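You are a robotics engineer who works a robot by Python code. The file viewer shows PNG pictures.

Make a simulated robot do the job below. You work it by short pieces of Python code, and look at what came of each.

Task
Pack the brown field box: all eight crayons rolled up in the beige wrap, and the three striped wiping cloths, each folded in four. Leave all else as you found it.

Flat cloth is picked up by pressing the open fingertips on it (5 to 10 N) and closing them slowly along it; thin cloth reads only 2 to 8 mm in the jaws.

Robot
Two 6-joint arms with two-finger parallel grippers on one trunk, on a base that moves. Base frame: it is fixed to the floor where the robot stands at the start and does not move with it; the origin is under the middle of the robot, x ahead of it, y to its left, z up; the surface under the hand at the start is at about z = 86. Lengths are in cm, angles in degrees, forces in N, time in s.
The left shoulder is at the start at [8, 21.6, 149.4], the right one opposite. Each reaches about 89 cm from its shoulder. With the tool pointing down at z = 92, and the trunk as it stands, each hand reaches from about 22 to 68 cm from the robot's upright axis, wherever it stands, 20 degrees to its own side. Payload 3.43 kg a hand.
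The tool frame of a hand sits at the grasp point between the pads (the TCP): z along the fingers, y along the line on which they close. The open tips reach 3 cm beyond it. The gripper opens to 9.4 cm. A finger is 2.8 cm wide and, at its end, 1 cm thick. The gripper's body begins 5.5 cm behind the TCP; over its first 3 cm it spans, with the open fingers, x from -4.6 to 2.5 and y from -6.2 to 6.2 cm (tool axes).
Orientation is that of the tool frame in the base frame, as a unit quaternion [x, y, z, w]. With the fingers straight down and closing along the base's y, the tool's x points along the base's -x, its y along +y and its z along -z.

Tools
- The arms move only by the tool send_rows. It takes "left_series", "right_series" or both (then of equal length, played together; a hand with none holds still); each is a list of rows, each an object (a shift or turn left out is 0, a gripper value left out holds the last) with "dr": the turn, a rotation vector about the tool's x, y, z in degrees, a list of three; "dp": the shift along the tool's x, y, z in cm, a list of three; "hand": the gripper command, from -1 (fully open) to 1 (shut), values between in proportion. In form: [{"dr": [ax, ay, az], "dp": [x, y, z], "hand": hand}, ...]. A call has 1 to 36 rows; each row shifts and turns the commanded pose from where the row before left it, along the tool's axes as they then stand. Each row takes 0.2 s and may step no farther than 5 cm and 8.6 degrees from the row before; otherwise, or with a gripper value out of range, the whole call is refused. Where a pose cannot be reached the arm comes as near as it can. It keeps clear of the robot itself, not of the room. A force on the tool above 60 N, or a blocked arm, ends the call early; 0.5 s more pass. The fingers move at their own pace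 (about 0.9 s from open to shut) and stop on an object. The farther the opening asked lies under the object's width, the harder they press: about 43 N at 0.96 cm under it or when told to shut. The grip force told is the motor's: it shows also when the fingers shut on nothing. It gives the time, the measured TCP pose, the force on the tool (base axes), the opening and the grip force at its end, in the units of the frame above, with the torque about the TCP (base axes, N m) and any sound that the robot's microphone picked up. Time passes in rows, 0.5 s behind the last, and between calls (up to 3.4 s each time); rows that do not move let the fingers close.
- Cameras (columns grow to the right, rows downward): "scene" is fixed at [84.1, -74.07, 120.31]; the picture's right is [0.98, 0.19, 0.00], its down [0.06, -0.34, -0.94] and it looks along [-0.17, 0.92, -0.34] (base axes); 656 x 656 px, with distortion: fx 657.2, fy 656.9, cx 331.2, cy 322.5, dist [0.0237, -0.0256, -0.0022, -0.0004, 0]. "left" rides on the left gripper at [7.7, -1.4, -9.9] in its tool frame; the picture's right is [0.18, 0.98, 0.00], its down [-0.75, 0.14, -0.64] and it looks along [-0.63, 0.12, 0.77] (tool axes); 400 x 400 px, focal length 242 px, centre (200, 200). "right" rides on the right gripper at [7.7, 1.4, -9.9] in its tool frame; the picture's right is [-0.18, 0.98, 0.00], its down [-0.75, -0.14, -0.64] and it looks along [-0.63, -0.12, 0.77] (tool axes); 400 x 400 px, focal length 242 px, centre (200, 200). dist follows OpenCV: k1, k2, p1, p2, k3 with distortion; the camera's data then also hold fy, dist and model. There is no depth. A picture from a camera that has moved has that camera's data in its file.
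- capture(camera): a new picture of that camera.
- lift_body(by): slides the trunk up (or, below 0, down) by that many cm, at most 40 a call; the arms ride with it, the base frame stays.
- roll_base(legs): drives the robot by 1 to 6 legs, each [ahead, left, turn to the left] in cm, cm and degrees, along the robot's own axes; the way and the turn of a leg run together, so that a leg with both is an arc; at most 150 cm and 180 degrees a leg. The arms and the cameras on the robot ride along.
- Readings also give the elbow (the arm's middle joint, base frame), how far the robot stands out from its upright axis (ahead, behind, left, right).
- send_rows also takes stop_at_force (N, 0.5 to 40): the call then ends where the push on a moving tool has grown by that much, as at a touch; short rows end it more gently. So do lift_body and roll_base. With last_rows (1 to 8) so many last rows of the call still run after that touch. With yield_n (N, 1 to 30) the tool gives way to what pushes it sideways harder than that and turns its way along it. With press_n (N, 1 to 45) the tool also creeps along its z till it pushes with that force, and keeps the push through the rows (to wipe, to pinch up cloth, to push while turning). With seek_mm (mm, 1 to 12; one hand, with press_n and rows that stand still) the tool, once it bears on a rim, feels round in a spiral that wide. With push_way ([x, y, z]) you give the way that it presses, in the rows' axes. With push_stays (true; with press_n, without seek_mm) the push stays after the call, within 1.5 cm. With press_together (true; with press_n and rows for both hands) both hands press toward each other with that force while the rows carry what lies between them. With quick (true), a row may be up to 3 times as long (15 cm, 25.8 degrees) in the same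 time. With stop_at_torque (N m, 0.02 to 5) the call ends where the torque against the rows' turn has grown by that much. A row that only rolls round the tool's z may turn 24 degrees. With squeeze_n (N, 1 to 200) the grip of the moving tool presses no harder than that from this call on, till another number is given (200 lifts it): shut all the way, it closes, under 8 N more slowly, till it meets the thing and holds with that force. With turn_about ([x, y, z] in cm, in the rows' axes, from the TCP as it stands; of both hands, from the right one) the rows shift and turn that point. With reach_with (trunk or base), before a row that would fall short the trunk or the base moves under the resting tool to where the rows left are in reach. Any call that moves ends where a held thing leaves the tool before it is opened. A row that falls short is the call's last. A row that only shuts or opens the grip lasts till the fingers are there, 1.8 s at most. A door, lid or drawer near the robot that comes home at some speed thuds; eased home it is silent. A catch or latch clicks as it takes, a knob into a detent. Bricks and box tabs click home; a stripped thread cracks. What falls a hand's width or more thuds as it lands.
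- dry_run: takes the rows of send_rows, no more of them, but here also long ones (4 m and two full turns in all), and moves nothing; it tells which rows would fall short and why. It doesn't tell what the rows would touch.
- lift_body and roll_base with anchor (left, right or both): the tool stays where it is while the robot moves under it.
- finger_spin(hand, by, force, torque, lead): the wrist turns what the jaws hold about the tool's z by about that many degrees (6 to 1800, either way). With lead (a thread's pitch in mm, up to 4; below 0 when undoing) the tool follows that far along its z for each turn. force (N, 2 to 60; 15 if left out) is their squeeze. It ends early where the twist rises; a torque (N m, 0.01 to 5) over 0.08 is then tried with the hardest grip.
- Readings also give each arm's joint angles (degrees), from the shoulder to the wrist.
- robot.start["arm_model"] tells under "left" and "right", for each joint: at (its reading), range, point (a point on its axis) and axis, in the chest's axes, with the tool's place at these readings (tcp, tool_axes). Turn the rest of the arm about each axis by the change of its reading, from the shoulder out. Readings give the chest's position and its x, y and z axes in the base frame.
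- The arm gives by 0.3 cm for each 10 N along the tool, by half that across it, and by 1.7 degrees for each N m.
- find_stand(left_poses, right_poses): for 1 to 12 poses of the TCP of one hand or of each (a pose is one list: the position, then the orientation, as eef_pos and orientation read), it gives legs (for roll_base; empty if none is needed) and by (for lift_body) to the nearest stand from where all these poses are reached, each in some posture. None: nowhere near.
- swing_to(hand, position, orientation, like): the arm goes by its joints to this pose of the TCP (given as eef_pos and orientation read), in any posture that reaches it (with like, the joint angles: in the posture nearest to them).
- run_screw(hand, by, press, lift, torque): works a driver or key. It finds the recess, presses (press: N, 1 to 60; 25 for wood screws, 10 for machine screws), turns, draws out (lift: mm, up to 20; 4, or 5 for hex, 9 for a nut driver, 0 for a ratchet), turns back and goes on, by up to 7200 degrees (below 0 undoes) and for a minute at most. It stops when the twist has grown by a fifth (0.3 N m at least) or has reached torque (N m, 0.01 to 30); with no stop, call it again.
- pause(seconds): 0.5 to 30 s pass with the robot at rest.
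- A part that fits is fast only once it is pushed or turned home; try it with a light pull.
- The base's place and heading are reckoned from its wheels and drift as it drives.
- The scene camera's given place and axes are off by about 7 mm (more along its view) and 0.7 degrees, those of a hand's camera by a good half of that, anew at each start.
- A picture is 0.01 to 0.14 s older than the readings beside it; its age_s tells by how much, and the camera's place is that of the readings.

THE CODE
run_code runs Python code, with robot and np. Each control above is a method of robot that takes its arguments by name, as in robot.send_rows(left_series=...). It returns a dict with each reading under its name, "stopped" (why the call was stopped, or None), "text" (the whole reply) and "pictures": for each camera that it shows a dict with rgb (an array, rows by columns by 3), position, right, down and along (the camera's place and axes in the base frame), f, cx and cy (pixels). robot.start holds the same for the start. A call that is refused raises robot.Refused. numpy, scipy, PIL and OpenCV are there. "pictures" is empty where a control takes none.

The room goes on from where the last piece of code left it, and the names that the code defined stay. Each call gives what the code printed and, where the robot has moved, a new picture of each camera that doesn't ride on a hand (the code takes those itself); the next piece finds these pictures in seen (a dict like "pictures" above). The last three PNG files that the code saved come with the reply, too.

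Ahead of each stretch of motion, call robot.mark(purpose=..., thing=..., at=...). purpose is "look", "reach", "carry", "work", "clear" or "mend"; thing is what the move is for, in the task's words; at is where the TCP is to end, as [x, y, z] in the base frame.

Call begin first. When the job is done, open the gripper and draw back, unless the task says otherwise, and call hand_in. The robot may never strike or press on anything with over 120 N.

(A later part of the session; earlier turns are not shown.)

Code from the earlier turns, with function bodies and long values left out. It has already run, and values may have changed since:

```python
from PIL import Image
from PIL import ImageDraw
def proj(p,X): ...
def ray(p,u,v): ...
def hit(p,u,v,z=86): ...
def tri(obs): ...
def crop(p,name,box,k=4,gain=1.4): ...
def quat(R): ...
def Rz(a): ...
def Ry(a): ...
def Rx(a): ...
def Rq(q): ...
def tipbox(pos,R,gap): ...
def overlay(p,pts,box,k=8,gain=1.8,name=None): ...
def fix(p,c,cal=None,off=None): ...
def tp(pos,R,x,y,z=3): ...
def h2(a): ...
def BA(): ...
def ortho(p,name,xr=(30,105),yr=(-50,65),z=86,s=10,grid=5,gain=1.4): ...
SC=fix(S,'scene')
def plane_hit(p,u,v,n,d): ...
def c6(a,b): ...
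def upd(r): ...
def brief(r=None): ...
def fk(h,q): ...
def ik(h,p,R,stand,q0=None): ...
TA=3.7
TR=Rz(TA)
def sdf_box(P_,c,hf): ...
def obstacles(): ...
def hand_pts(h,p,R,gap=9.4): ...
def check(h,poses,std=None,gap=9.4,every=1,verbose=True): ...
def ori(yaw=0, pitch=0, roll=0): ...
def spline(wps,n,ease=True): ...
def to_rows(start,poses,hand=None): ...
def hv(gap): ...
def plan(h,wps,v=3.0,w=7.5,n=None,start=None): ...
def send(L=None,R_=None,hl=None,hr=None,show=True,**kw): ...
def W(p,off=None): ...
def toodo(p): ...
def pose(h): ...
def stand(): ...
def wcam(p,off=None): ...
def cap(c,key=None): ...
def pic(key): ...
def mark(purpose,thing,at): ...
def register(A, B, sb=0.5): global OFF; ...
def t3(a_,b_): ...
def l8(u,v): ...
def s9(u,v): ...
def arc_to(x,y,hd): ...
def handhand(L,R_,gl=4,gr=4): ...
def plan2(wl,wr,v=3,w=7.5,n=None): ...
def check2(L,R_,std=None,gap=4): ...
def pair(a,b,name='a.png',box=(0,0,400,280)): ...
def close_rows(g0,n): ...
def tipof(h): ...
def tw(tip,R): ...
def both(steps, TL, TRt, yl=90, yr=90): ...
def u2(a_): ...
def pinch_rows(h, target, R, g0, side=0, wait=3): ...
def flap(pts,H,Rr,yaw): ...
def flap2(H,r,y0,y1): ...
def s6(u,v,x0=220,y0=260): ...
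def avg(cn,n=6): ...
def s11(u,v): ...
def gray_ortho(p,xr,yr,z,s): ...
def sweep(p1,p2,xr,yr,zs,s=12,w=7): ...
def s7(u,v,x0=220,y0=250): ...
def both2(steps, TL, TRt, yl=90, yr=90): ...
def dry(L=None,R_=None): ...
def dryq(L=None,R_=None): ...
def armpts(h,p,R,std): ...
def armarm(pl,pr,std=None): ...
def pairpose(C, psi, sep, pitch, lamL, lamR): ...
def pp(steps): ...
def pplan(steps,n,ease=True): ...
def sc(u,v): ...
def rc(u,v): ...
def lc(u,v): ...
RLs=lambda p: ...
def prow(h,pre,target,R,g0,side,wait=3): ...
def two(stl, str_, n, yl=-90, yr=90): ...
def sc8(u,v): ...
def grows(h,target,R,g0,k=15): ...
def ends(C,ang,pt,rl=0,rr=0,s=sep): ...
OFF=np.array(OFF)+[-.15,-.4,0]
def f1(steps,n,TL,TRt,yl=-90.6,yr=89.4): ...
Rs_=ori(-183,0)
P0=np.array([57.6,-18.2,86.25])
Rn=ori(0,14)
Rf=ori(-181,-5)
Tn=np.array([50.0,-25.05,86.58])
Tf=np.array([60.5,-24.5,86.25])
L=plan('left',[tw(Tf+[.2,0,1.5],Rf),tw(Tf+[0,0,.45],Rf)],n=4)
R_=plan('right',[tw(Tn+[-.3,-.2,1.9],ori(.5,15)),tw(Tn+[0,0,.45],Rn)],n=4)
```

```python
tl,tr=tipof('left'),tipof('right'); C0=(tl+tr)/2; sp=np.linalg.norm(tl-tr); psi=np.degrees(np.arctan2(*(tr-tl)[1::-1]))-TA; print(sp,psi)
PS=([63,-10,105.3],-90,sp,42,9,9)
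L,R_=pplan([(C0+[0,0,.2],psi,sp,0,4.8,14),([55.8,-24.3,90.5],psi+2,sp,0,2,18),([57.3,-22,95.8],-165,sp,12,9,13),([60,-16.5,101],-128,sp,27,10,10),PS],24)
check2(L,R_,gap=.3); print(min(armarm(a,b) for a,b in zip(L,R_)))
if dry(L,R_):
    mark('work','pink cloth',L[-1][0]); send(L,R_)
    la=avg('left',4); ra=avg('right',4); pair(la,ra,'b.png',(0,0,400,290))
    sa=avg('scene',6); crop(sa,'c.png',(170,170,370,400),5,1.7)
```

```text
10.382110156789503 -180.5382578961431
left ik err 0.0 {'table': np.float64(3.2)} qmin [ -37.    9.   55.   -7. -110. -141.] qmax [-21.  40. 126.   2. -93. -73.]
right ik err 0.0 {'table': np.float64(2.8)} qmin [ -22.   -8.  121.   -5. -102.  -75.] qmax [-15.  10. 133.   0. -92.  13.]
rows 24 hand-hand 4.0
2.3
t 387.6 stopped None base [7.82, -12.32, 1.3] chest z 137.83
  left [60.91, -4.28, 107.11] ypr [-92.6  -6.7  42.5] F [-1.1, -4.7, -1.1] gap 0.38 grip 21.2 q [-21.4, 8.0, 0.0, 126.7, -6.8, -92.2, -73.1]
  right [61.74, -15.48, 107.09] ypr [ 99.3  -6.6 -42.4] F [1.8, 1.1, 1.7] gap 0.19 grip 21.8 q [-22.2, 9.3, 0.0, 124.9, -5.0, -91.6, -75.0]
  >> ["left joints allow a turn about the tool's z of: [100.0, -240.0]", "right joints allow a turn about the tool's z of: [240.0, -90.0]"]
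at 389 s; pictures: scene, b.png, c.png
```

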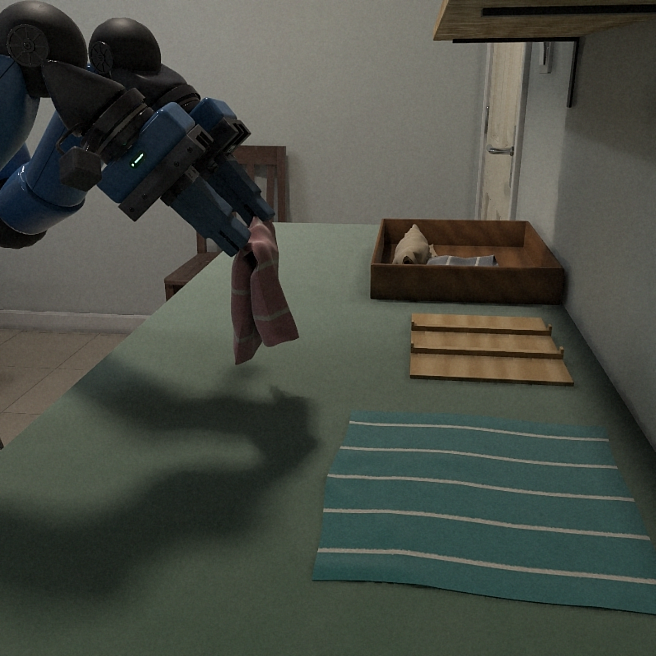

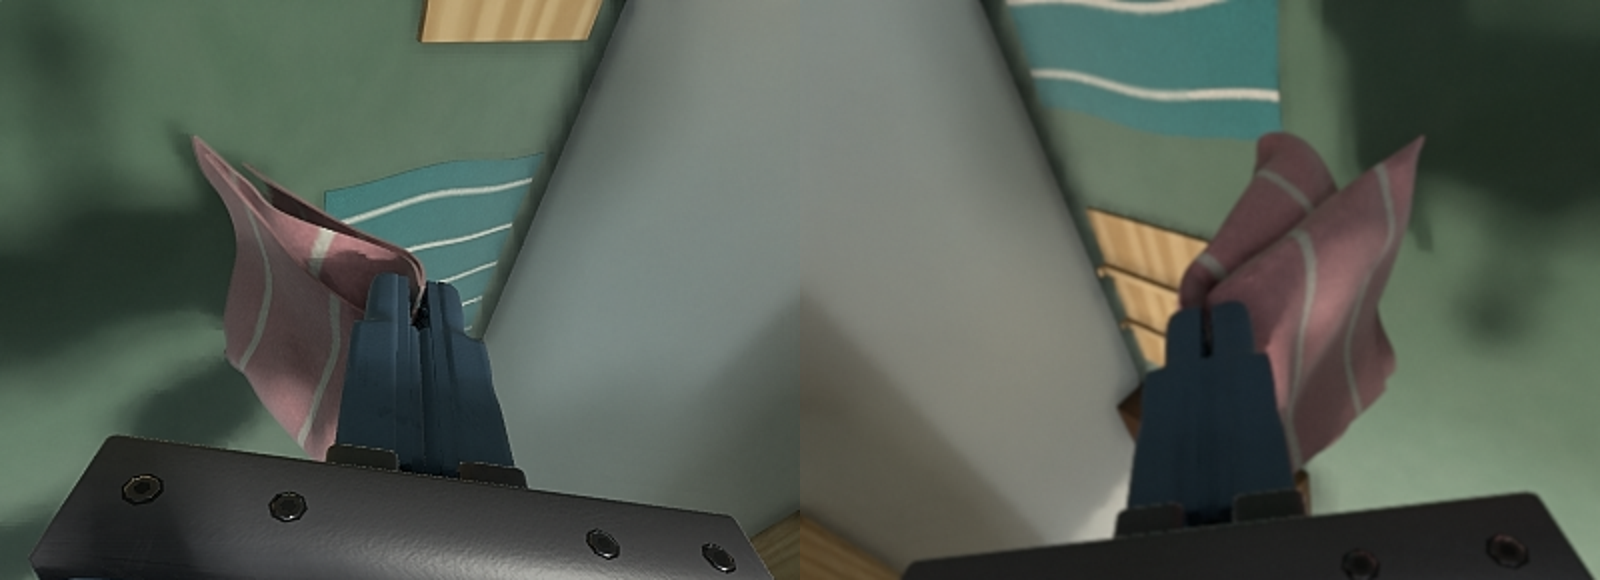

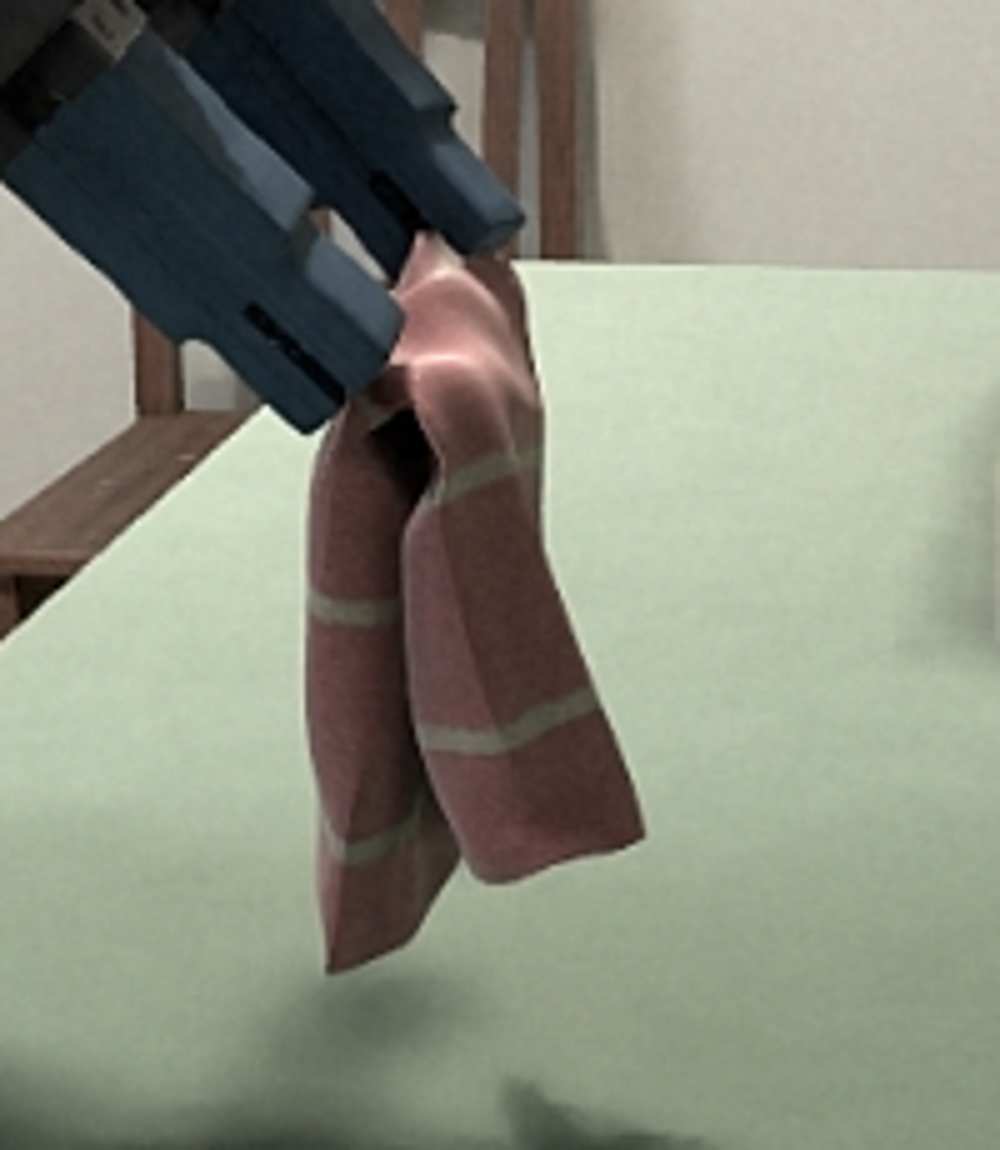

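```python
print(tri([(sa,170+328/5,170+973/5),(ra,311.5,68)]),tri([(sa,170+645/5,170+835/5),(ra,237,68)]))
leg=arc_to(4.0,53.0,stand()[2]); print(stand(),leg)
d=np.array([4-stand()[0],53-stand()[1],0])
mark('carry','pink cloth',pose('left')[0]+d)
r=upd(robot.roll_base(legs=[leg])); brief(r); print(stand())
la=avg('left',6); ra=avg('right',6); cap('left','p5l'); cap('right','p5r'); pair(la,ra,'b.png',(0,0,400,290)); sa=avg('scene',6)
A=ortho(la,None,(62,104),(22,70),91.7,16,5,1.5); B=ortho(ra,None,(62,104),(22,70),91.7,16,5,1.7)
for I_ in (A,B):
    D=ImageDraw.Draw(I_); pts=[((70-y)*16,(104-x)*16) for x,y in [(70.6,26.8),(100.5,29),(98,65),(68.3,63),(70.6,26.8)]]; D.line(pts,fill=(0,255,255))
I=Image.new('RGB',(A.width*2,A.height)); I.paste(A,(0,0)); I.paste(B,(A.width,0)); I.save('a.png')
```

```text
(array([ 62.73932631, -16.53258525,  92.8639818 ]), [array([ 0.5, -0.3]), array([ 0.8, -0.5])]) (array([ 68.67433206, -16.09811369,  95.47531457]), [array([-5.5,  5.8]), array([-8.2,  5.7])])
(np.float64(7.606491132909947), np.float64(-12.703641535183309), np.float64(1.9671016929981449), np.float64(137.82999999999998)) [-1.35, 65.79, 0.0]
t 393.4 stopped None base [5.13, 53.28, 1.0] chest z 137.83
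  left [58.14, 61.04, 107.15] ypr [-93.   -6.7  42.5] F [-1.2, -5.1, -0.9] gap 0.38 grip 21.4 q [-21.4, 8.1, 0.0, 126.7, -6.8, -92.3, -73.2]
  right [58.88, 49.82, 107.08] ypr [ 98.9  -6.6 -42.4] F [1.8, -0.4, 1.1] gap 0.19 grip 22.1 q [-22.2, 9.3, 0.0, 124.9, -4.9, -91.6, -75.0]
(np.float64(4.353362095728179), np.float64(53.01851341630504), np.float64(1.5601486974333867), np.float64(137.82999999999998))
at 394 s; pictures: scene, b.png, a.png
```

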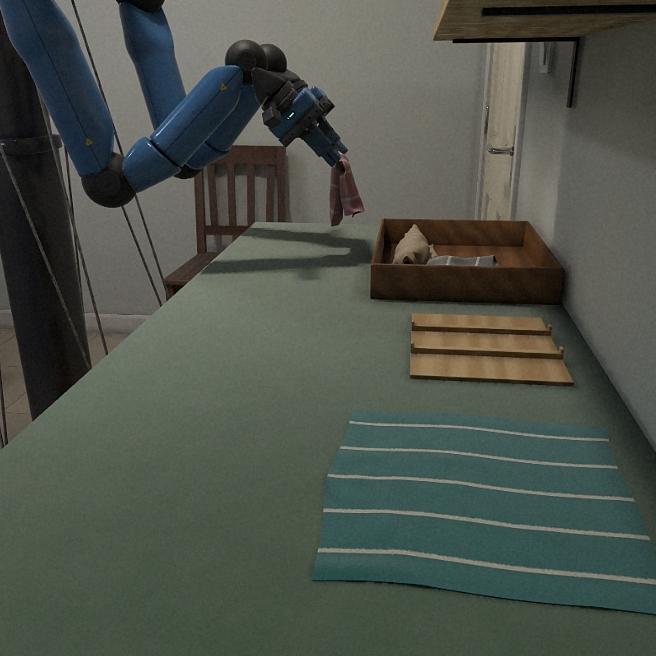

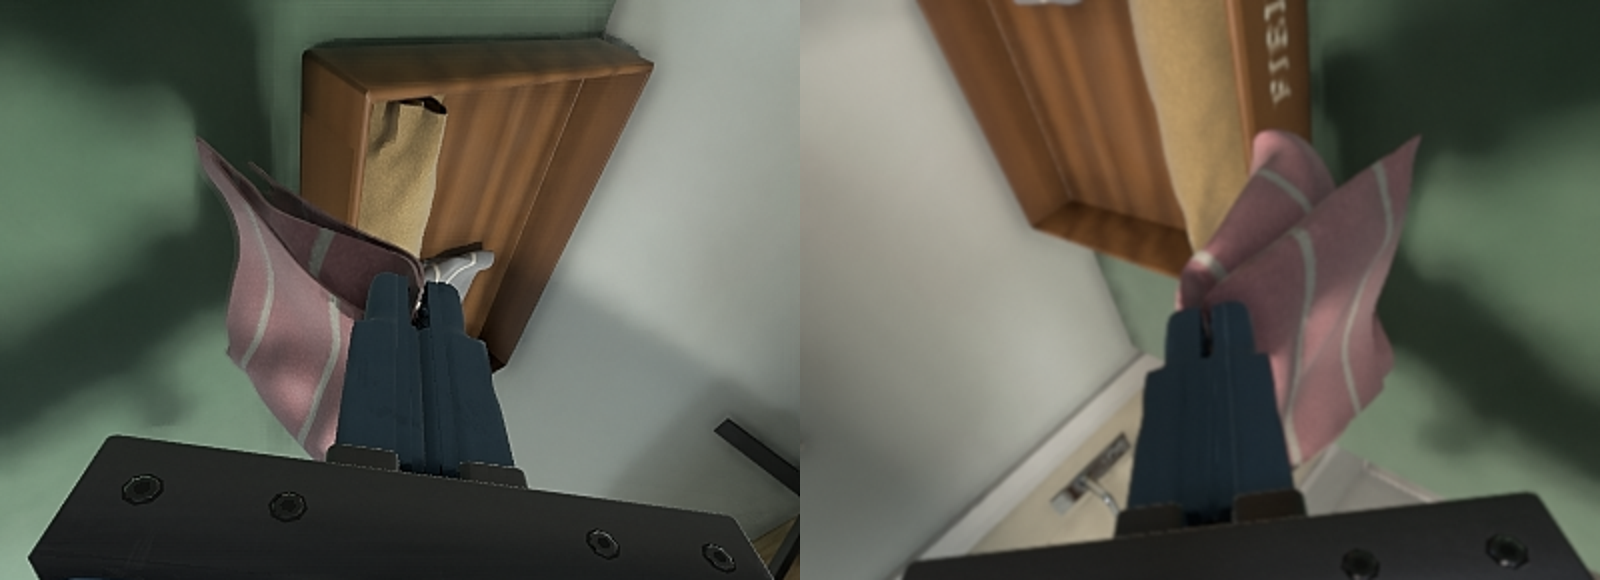

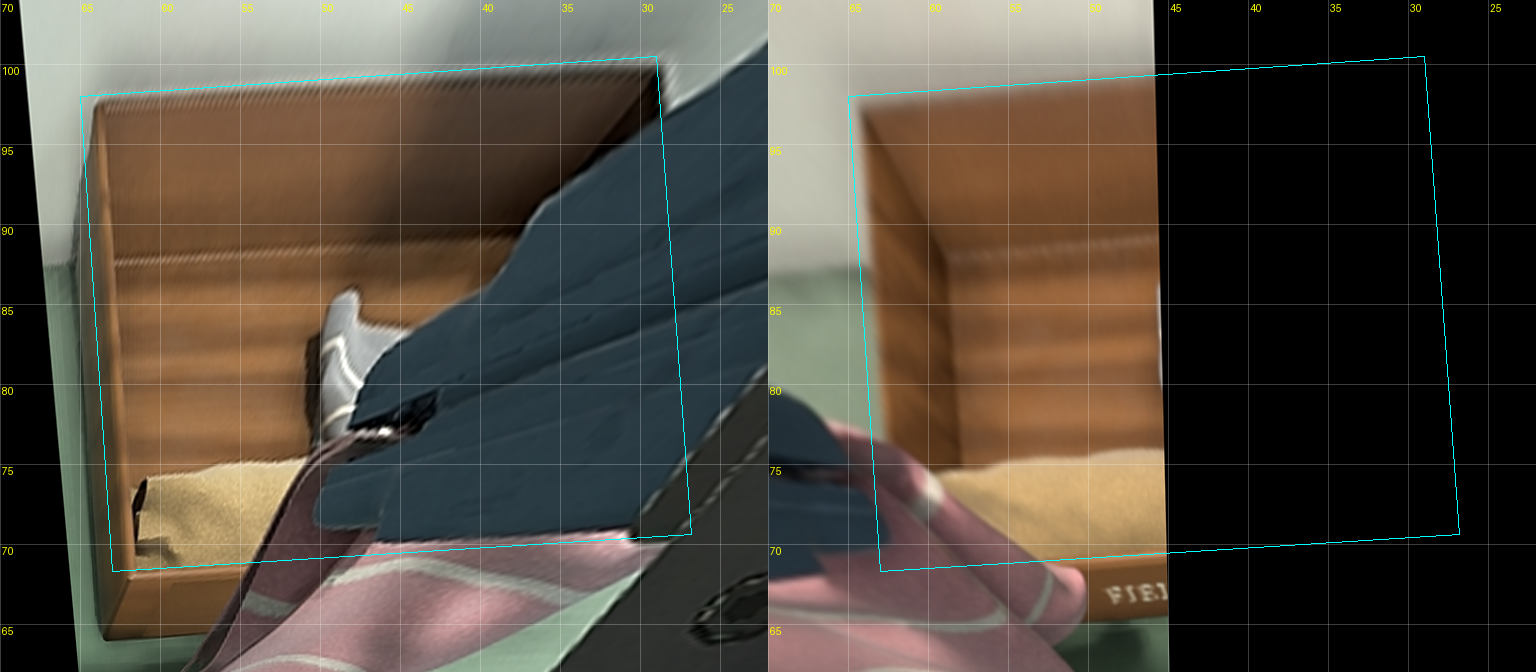

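```python
mark('carry','pink cloth',pose('left')[0])
r=upd(robot.lift_body(by=-7,anchor='both')); brief(r)
tl,tr=tipof('left'),tipof('right'); C0=(tl+tr)/2; print(tl,tr,np.linalg.norm(tl-tr))
st=[(C0,-90.5,sp,42,9,9),([67,54.8,105.8],-90,sp,48,9,9),([78,54.3,105.4],-90,sp,57,9,9),([89,54.5,101],-90,sp,65,9,9),([93.6,54.7,99.3],-90,sp,67,9,9),([93.2,54.65,98.1],-90,sp,67,9,9),([91,54.5,96.8],-90,sp,64,9,9),([87.8,54.3,94.2],-90,sp,55,9,9)]
L,R_=pplan(st,28); PS2=st[-1]
check2(L,R_,gap=.4); print(min(armarm(a,b) for a,b in zip(L,R_))); print(dryq(L,R_))
```

```text
t 395.3 stopped None base [5.13, 53.28, 1.0] chest z 130.87
  left [58.2, 60.9, 107.27] ypr [-93.   -6.6  42.4] F [-1.3, -4.2, -1.2] gap 0.38 grip 20.9 q [-21.5, 16.9, 0.0, 131.3, -7.1, -105.6, -74.8]
  right [58.93, 49.77, 107.12] ypr [ 98.9  -6.6 -42.4] F [0.8, -0.7, 0.4] gap 0.19 grip 21.8 q [-22.3, 17.8, 0.0, 129.4, -5.2, -104.6, -76.2]
[ 59.47976184  60.35095055 105.0703993 ] [ 60.21942255  50.14770029 104.91838744] 10.231154451443423
left ik err 0.0 {'boxL': np.float64(2.0)} qmin [ -21.   17.   47.  -12. -104.  -77.] qmax [-13.  48. 130.  -6. -28. -73.]
right ik err 0.0 {} qmin [ -21.   18.   47.   -4. -104.  -89.] qmax [-11.  48. 129.   3. -27. -77.]
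rows 28 hand-hand 4.0
4.0
['every row is in reach']
at 396 s; pictures: scene
```

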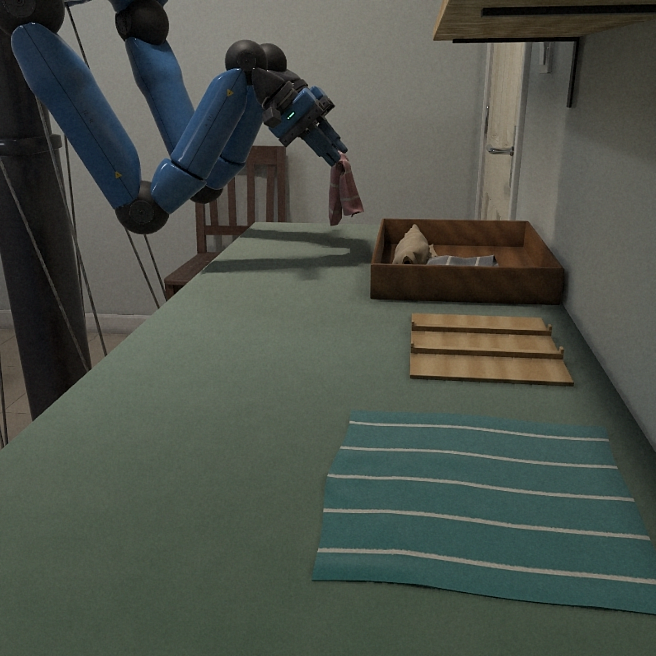

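```python
sp=10.25
st=[(C0,-90.5,sp,42,9,9),([67,54.8,105.8],-90,sp,48,9,9),([78,54.3,105.4],-90,sp,57,9,9),([89,54.5,101],-90,sp,65,9,9),([94.0,54.7,99.3],-90,sp,68,9,9),([93.6,54.65,98.1],-90,sp,68,9,9),([91.3,54.5,96.8],-90,sp,64,9,9),([88.3,54.3,94.3],-90,sp,55,9,9)]
L,R_=pplan(st,28)
if dry(L,R_):
    mark('carry','pink cloth',L[-1][0]); send(L,R_); PS=st[-1]
    la=avg('left',4); ra=avg('right',4); pair(la,ra,'b.png',(0,0,400,290))
    sa=avg('scene',6); crop(sa,'c.png',(400,170,560,280),7,1.7)
```

```text
t 401.8 stopped None base [5.13, 53.28, 1.0] chest z 130.87
  left [86.22, 59.76, 95.89] ypr [-94.3  -5.4  55.5] F [-1.8, -2.9, -2.3] gap 0.38 grip 21.1 q [-14.1, 40.6, 0.0, 59.2, -5.9, -44.2, -76.5]
  right [86.92, 48.56, 95.92] ypr [101.   -5.3 -55.3] F [0.9, -1.9, 1.7] gap 0.19 grip 22.2 q [-10.9, 40.7, 0.0, 59.1, 2.9, -44.4, -87.0]
  >> ["left joints allow a turn about the tool's z of: [90.0, -250.0]", "right joints allow a turn about the tool's z of: [260.0, -80.0]"]
at 402 s; pictures: scene, b.png, c.png
```

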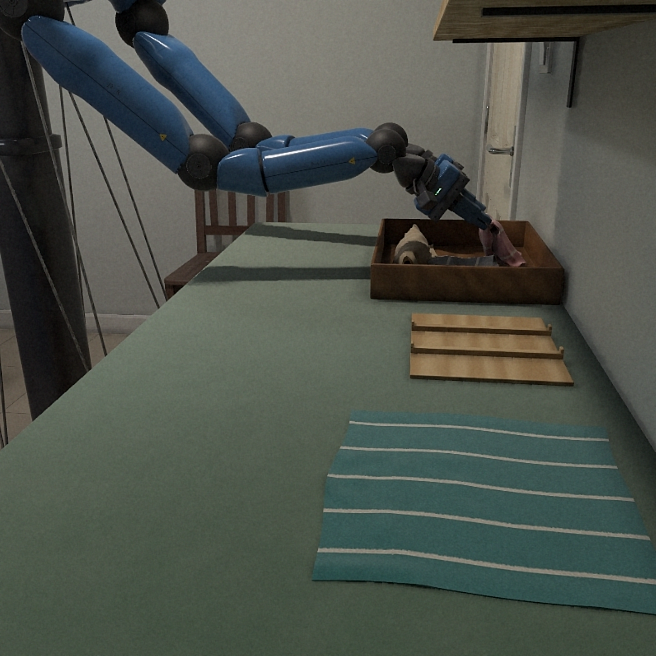

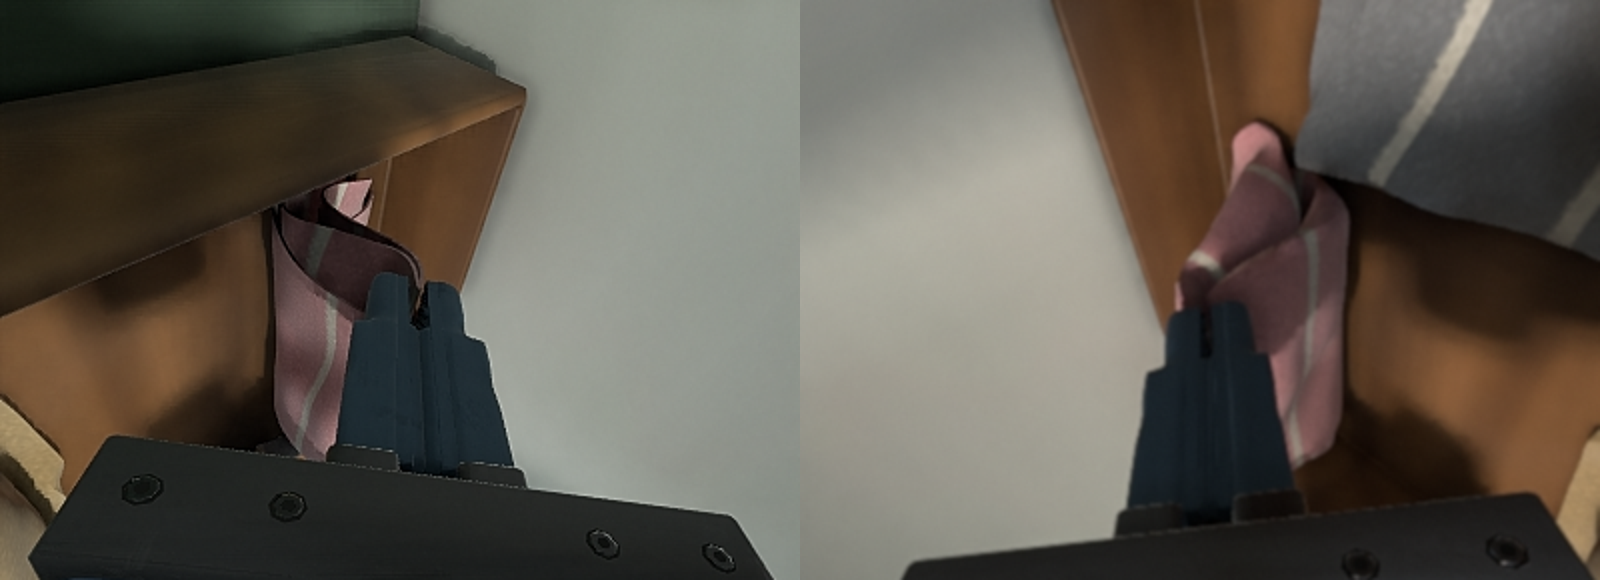

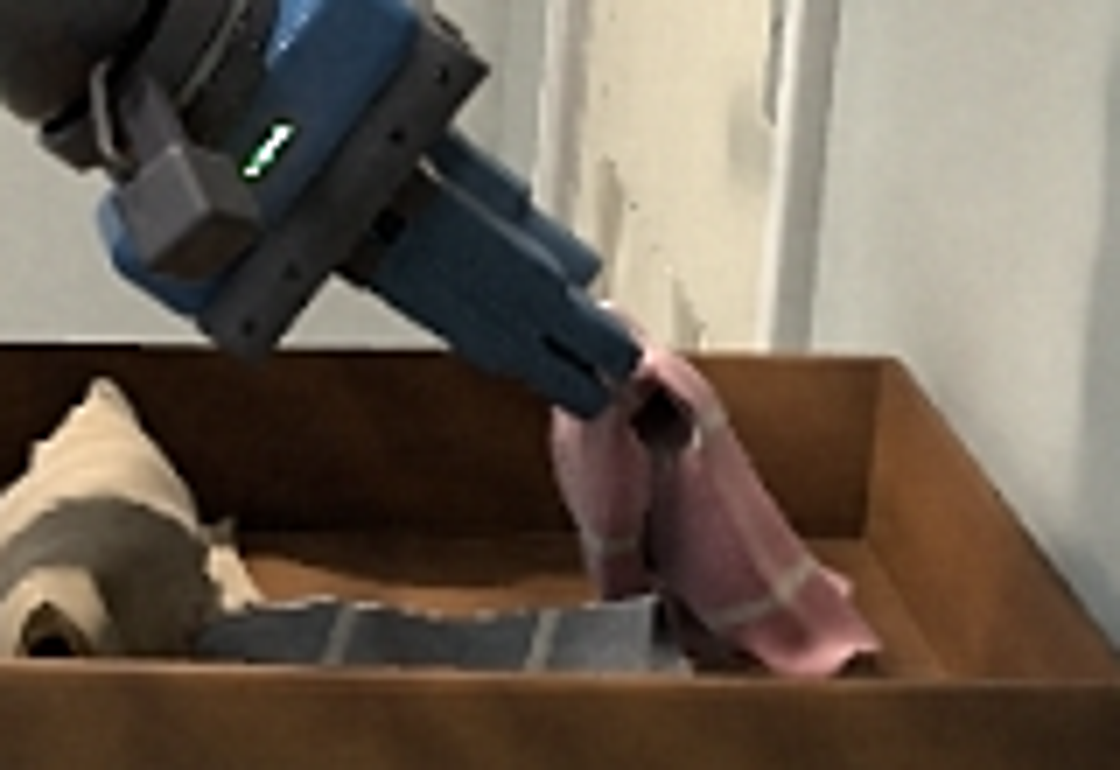

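```python
st=[PS,([85.0,54.1,91.2],-90,sp,42,9,9),([82.9,54.0,89.0],-90,sp,32,9,9),([82.3,53.95,88.1],-90,sp,28,9,9)]
L,R_=pplan(st,11); E=st[-1]
check2(L,R_,gap=2.6)
if dry(L,R_):
    mark('carry','pink cloth',L[-1][0]); send(L,R_,show=False)
    la0=avg('left',3); ra0=avg('right',3); pair(la0,ra0,'b.png',(0,0,400,290))
    e1=([82.3,53.95,88.4],-90,sp,27,9,9)
    L1,R1=pplan([E,e1],4,False)
    L2,R2=pplan([e1,([81.0,53.9,88.6],-90,sp,21,9,9),([80.6,53.8,91.5],-90,10.4,22,9,9),([83,52,98],-90,12,34,8,8)],10); L=L1+L2; R_=R1+R2
    check2(L,R_,gap=2.6)
    if dry(L,R_):
        mark('clear','pink cloth',L[-1][0]); send(L,R_,hl=hv(2.6),hr=hv(2.6))
        la=avg('left',6); ra=avg('right',6); cap('left','p6l'); cap('right','p6r'); pair(la,ra,'c.png',(0,0,400,290))
        A=ortho(la,None,(72,100),(36,65),86.9,26,2,1.8); B=ortho(ra,None,(72,100),(36,65),86.9,26,2,2.0)
        I=Image.new('RGB',(A.width*2,A.height)); I.paste(A,(0,0)); I.paste(B,(A.width,0)); I.save('a.png')
```

```text
left ik err 0.0 {'boxF': np.float64(3.5), 'boxL': np.float64(0.6), 'table': np.float64(2.2)} qmin [-14.  41.  52.  -6. -68. -77.] qmax [-14.  46.  60.   2. -46. -76.]
right ik err 0.0 {'boxF': np.float64(3.5), 'table': np.float64(2.2)} qmin [-11.  40.  52.   2. -69. -86.] qmax [-11.  46.  60.   5. -46. -84.]
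rows 11 hand-hand 3.8
left ik err 0.0 {'boxF': np.float64(3.6), 'boxL': np.float64(0.7), 'table': np.float64(2.3)} qmin [-15.  46.  49.  -2. -82. -77.] qmax [-13.  49.  67.   3. -69. -75.]
right ik err 0.0 {'boxF': np.float64(3.6), 'table': np.float64(2.3)} qmin [-11.  45.  48.   4. -83. -85.] qmax [ -9.  49.  70.   6. -69. -83.]
rows 14 hand-hand 3.8
t 407.9 stopped None base [5.13, 53.28, 1.0] chest z 130.87
  left [81.66, 58.29, 100.49] ypr [-90.9  -6.3  33.9] F [0.1, -2.7, -0.9] gap 2.57 grip 0.0 q [-15.6, 46.3, 0.0, 66.5, -2.4, -78.4, -74.8]
  right [82.43, 45.56, 100.51] ypr [ 97.8  -6.5 -34.1] F [0.3, -0.8, -1.4] gap 2.59 grip 0.0 q [-8.7, 44.8, 0.0, 69.4, 4.2, -79.8, -85.4]
  >> ["left joints allow a turn about the tool's z of: [90.0, -240.0]", "right joints allow a turn about the tool's z of: [250.0, -80.0]"]
at 408 s; pictures: scene, b.png, c.png, a.png
```

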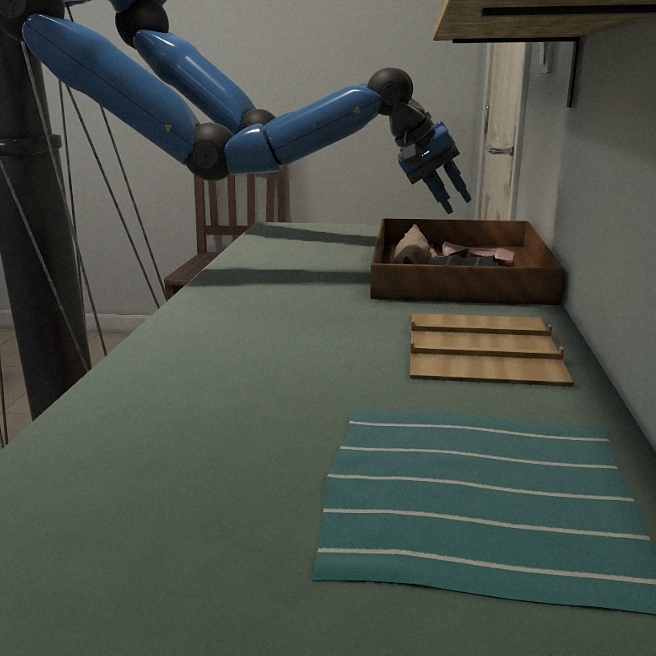

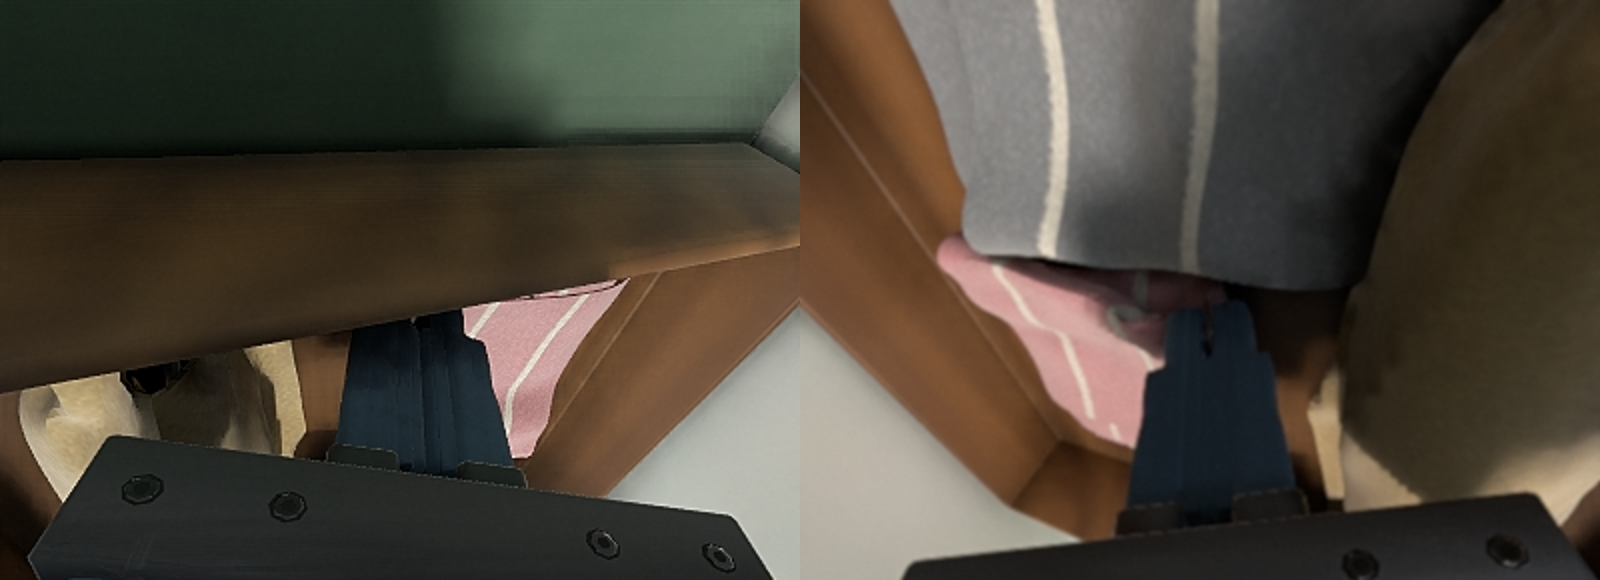

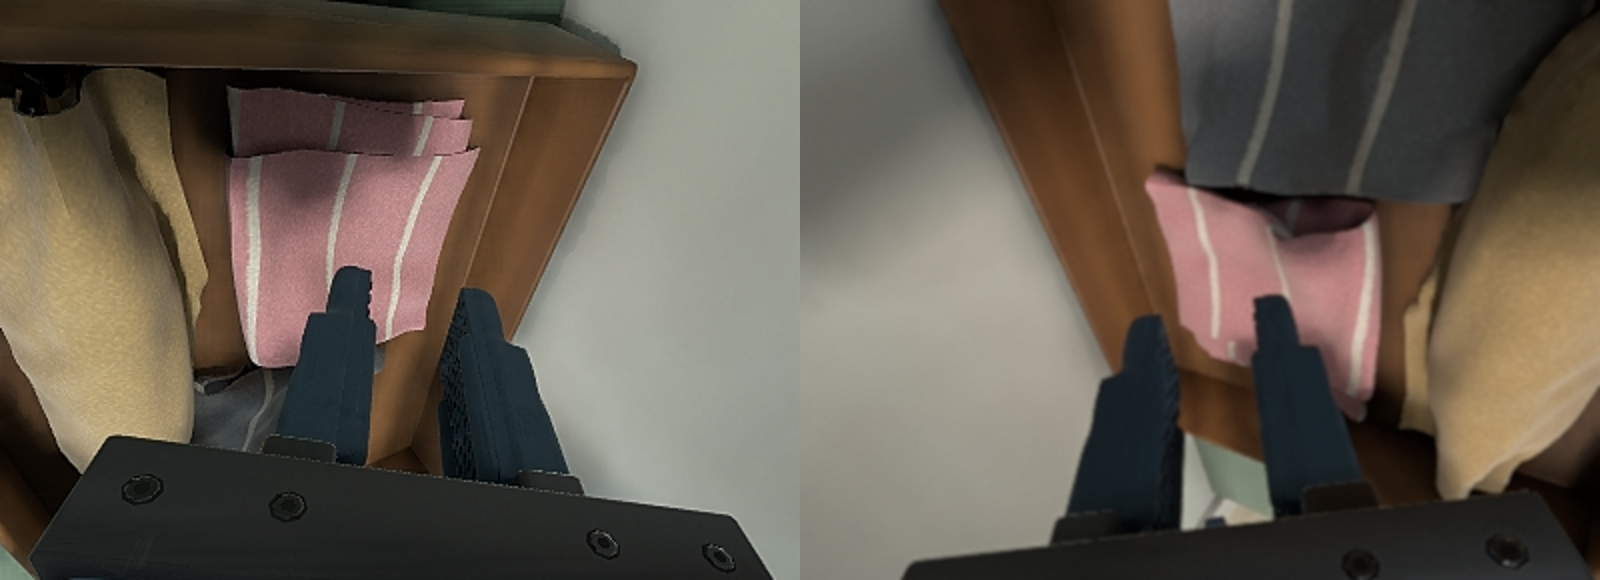

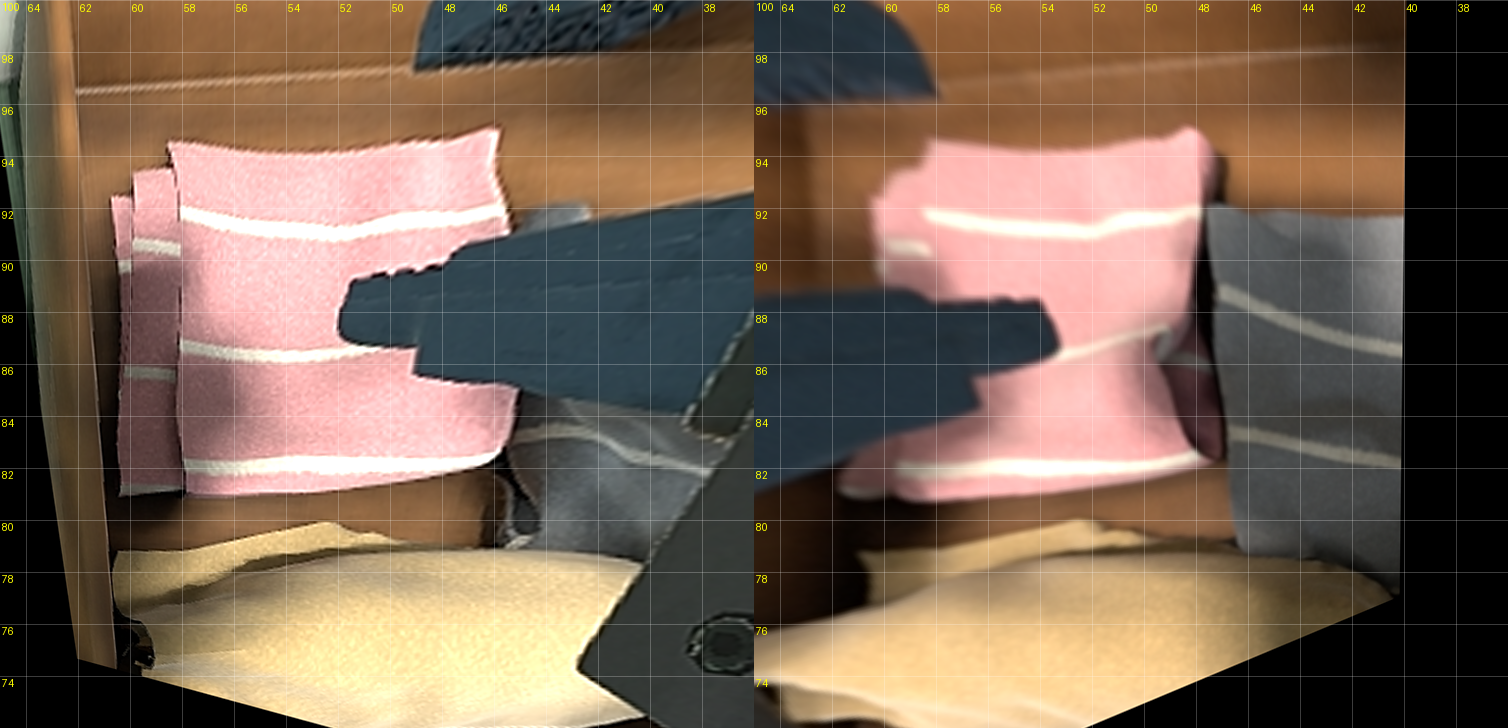

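```python
leg=arc_to(7.7,-11.5,stand()[2]); print(stand(),leg)
d=np.array([7.7-stand()[0],-11.5-stand()[1],0])
for h in ('left','right'):
    p,R=pose(h)
    for t in (.25,.5,1): check(h,[(p+d*t,R)],(stand()[0]+d[0]*t,stand()[1]+d[1]*t,stand()[2],stand()[3]),2.6)
mark('reach','teal cloth',pose('left')[0]+d)
r=upd(robot.roll_base(legs=[leg])); brief(r); print(stand())
la=avg('left',6); ra=avg('right',6); sa=avg('scene',6); cap('left','t0l'); cap('right','t0r'); pair(la,ra,'b.png',(0,0,400,290))
A=ortho(la,None,(70,104),(-42,8),86.05,15,2,1.5); B=ortho(ra,None,(70,104),(-42,8),86.05,15,2,1.7); C=ortho(SC,None,(70,104),(-42,8),86.05,15,2,1.5)
I=Image.new('RGB',(A.width*2,A.height*2)); I.paste(A,(0,0)); I.paste(B,(A.width,0)); I.paste(C,(0,A.height)); I.save('a.png')
```

```text
(np.float64(4.414002231925466), np.float64(52.908865006002046), np.float64(1.5486924489443004), np.float64(130.86999999999998)) [1.54, -64.47, 0.0]
left ik err 0.0 {} qmin [-16.  46.  66.  -2. -78. -75.] qmax [-16.  46.  66.  -2. -78. -75.]
left ik err 0.0 {} qmin [-16.  46.  66.  -2. -78. -75.] qmax [-16.  46.  66.  -2. -78. -75.]
left ik err 0.0 {} qmin [-16.  46.  66.  -2. -78. -75.] qmax [-16.  46.  66.  -2. -78. -75.]
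right ik err 0.0 {} qmin [ -9.  45.  69.   4. -80. -85.] qmax [ -9.  45.  69.   4. -80. -85.]
right ik err 0.0 {} qmin [ -9.  45.  69.   4. -80. -85.] qmax [ -9.  45.  69.   4. -80. -85.]
right ik err 0.0 {} qmin [ -9.  45.  69.   4. -80. -85.] qmax [ -9.  45.  69.   4. -80. -85.]
t 412.1 stopped None base [7.48, -11.19, 0.6] chest z 130.87
  left [84.0, -7.03, 100.48] ypr [-91.4  -6.5  34.2] F [-0.5, -2.0, -1.1] gap 2.57 grip 0.1 q [-15.5, 46.0, 0.0, 67.0, -2.2, -78.2, -74.8]
  right [84.72, -19.8, 100.49] ypr [ 97.3  -6.5 -34.2] F [-0.1, -1.3, -0.5] gap 2.59 grip 0.0 q [-8.7, 44.8, 0.0, 69.4, 4.2, -79.8, -85.3]
(np.float64(7.151252960012192), np.float64(-11.806279731930735), np.float64(1.0501925356949173), np.float64(130.86999999999998))
at 412 s; pictures: scene, b.png, a.png
```

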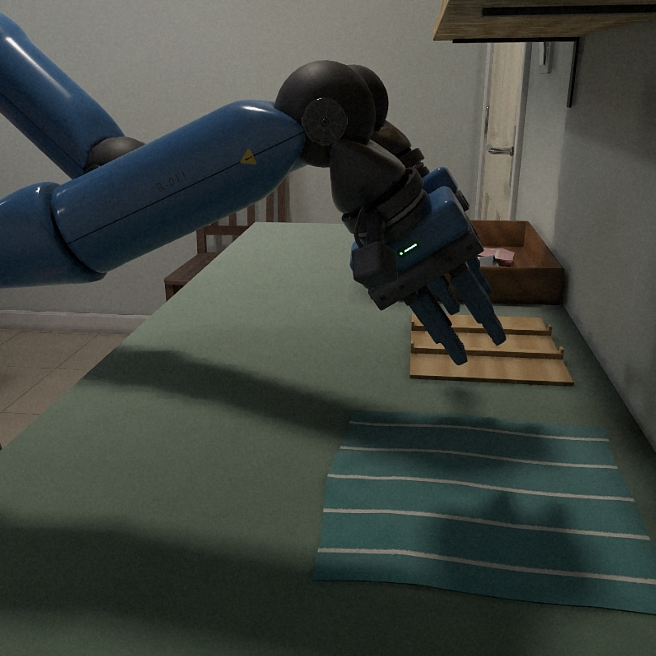

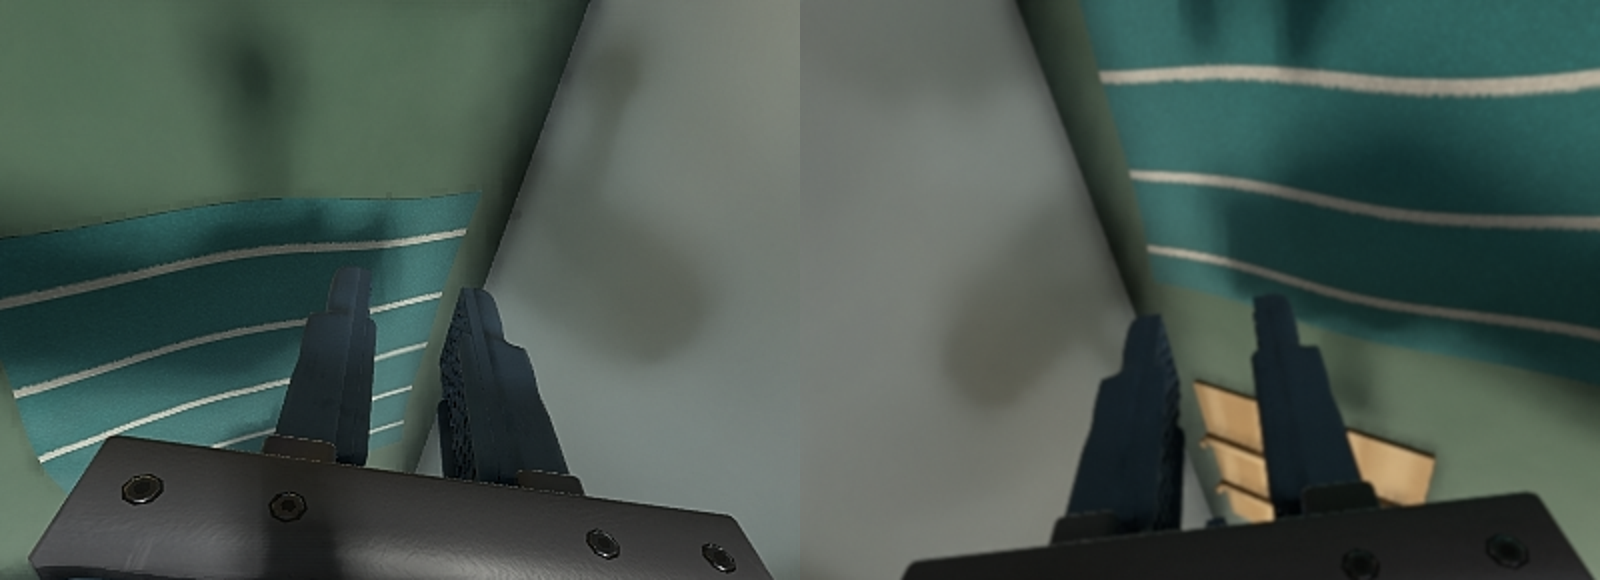

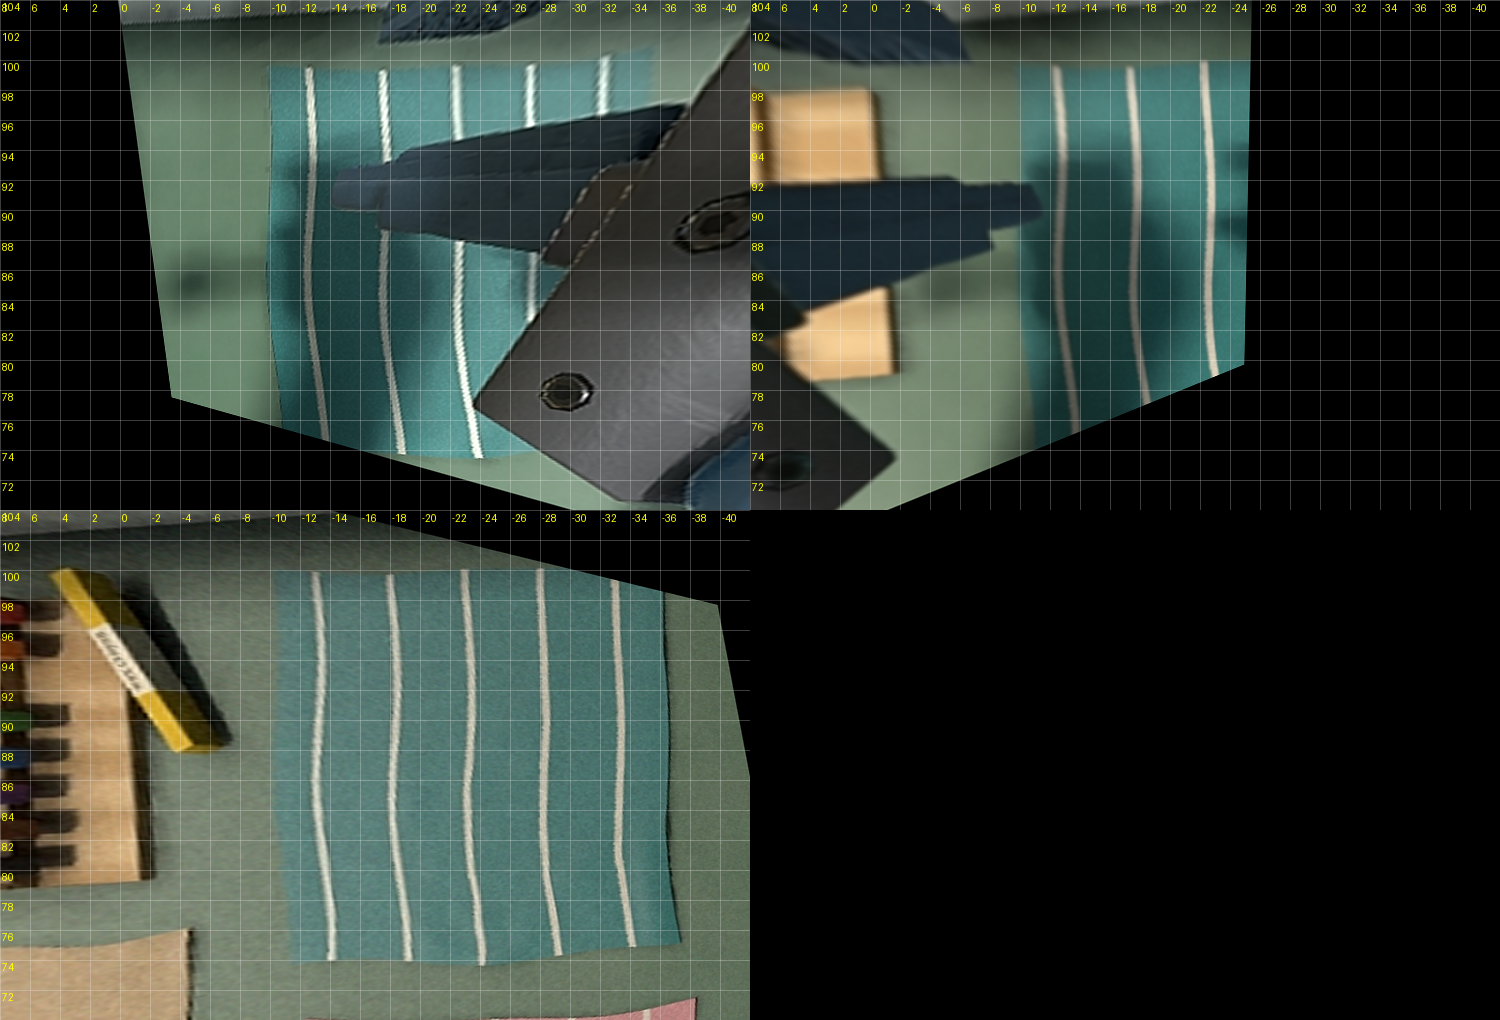

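```python
OFF=np.array(OFF)+[.2,-.45,0]
RLw=ori(-90.6,14); RRw=ori(89.4,14)
PL=np.array([77.5,-14.8,86.6]); PR=np.array([78.5,-33.7,86.6])
wl=[tw(PL+[1.5,1.5,4],ori(-90.6,19,-1)),tw(PL+[0,0,.5],RLw)]; wr=[tw(PR+[1.5,2,4],ori(89.4,19,1)),tw(PR+[0,0,.5],RRw)]
L,R_=plan2(wl,wr,v=2.5); check2(L,R_,gap=2.6)
if dry(L,R_):
    mark('reach','teal cloth',tw(PL,RLw)[0]); send(L,R_,show=False)
    la=avg('left',3); ra=avg('right',3); pair(la,ra,'b.png',(0,0,400,290))
    dv=TR@np.array([-18,0,0]); t=np.arange(1,15)/14; t=.45*t+.55*(t*t*(3-2*t))
    L=[tw(PL,RLw)]*4+[tw(PL+dv*x,RLw) for x in t]; R_=[tw(PR,RRw)]*4+[tw(PR+dv*x,RRw) for x in t]
    check2(L,R_,gap=2.6)
    if dry(L,R_):
        mark('work','teal cloth',L[-1][0]); send(L,R_,press_n=5)
        la=avg('left',4); ra=avg('right',4); pair(la,ra,'c.png',(0,0,400,290)); print(tipof('left'),tipof('right'))
```

```text
left ik err 0.0 {'table': np.float64(2.0)} qmin [-24.  46.  46.  -7. -86. -74.] qmax [-16.  50.  67.  -3. -79. -63.]
right ik err 0.0 {'table': np.float64(2.0)} qmin [ -8.  39.  67.   1. -92. -93.] qmax [  1.  44.  73.   4. -81. -86.]
rows 10 hand-hand 5.7
left ik err 0.0 {'table': np.float64(1.5)} qmin [ -35.   21.   45.   -9. -105.  -63.] qmax [-25.  50.  95.  -6. -83. -56.]
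right ik err 0.0 {'table': np.float64(1.5)} qmin [   2.   10.   66.    1. -108.  -95.] qmax [  3.  38. 111.   2. -91. -93.]
rows 18 hand-hand 8.5
t 418.7 stopped None base [7.47, -11.19, 0.6] chest z 130.88
  left [59.37, -15.38, 89.61] ypr [-87.1  -0.1  14.8] F [6.1, -0.3, 15.7] gap 2.45 grip 0.0 q [-34.5, 21.8, 0.0, 94.5, -9.0, -104.2, -56.5]
  right [60.25, -34.14, 89.6] ypr [ 92.8   0.2 -14.9] F [7.8, -0.4, 14.7] gap 2.47 grip 0.1 q [3.2, 10.7, 0.0, 110.7, 1.3, -106.6, -94.8]
  >> ["left joints allow a turn about the tool's z of: [110.0, -220.0]", "right joints allow a turn about the tool's z of: [260.0, -70.0]"]
[ 60.048913   -15.98270567  86.70941801] [ 61.04671383 -34.74651624  86.70154852]
at 419 s; pictures: scene, b.png, c.png
```

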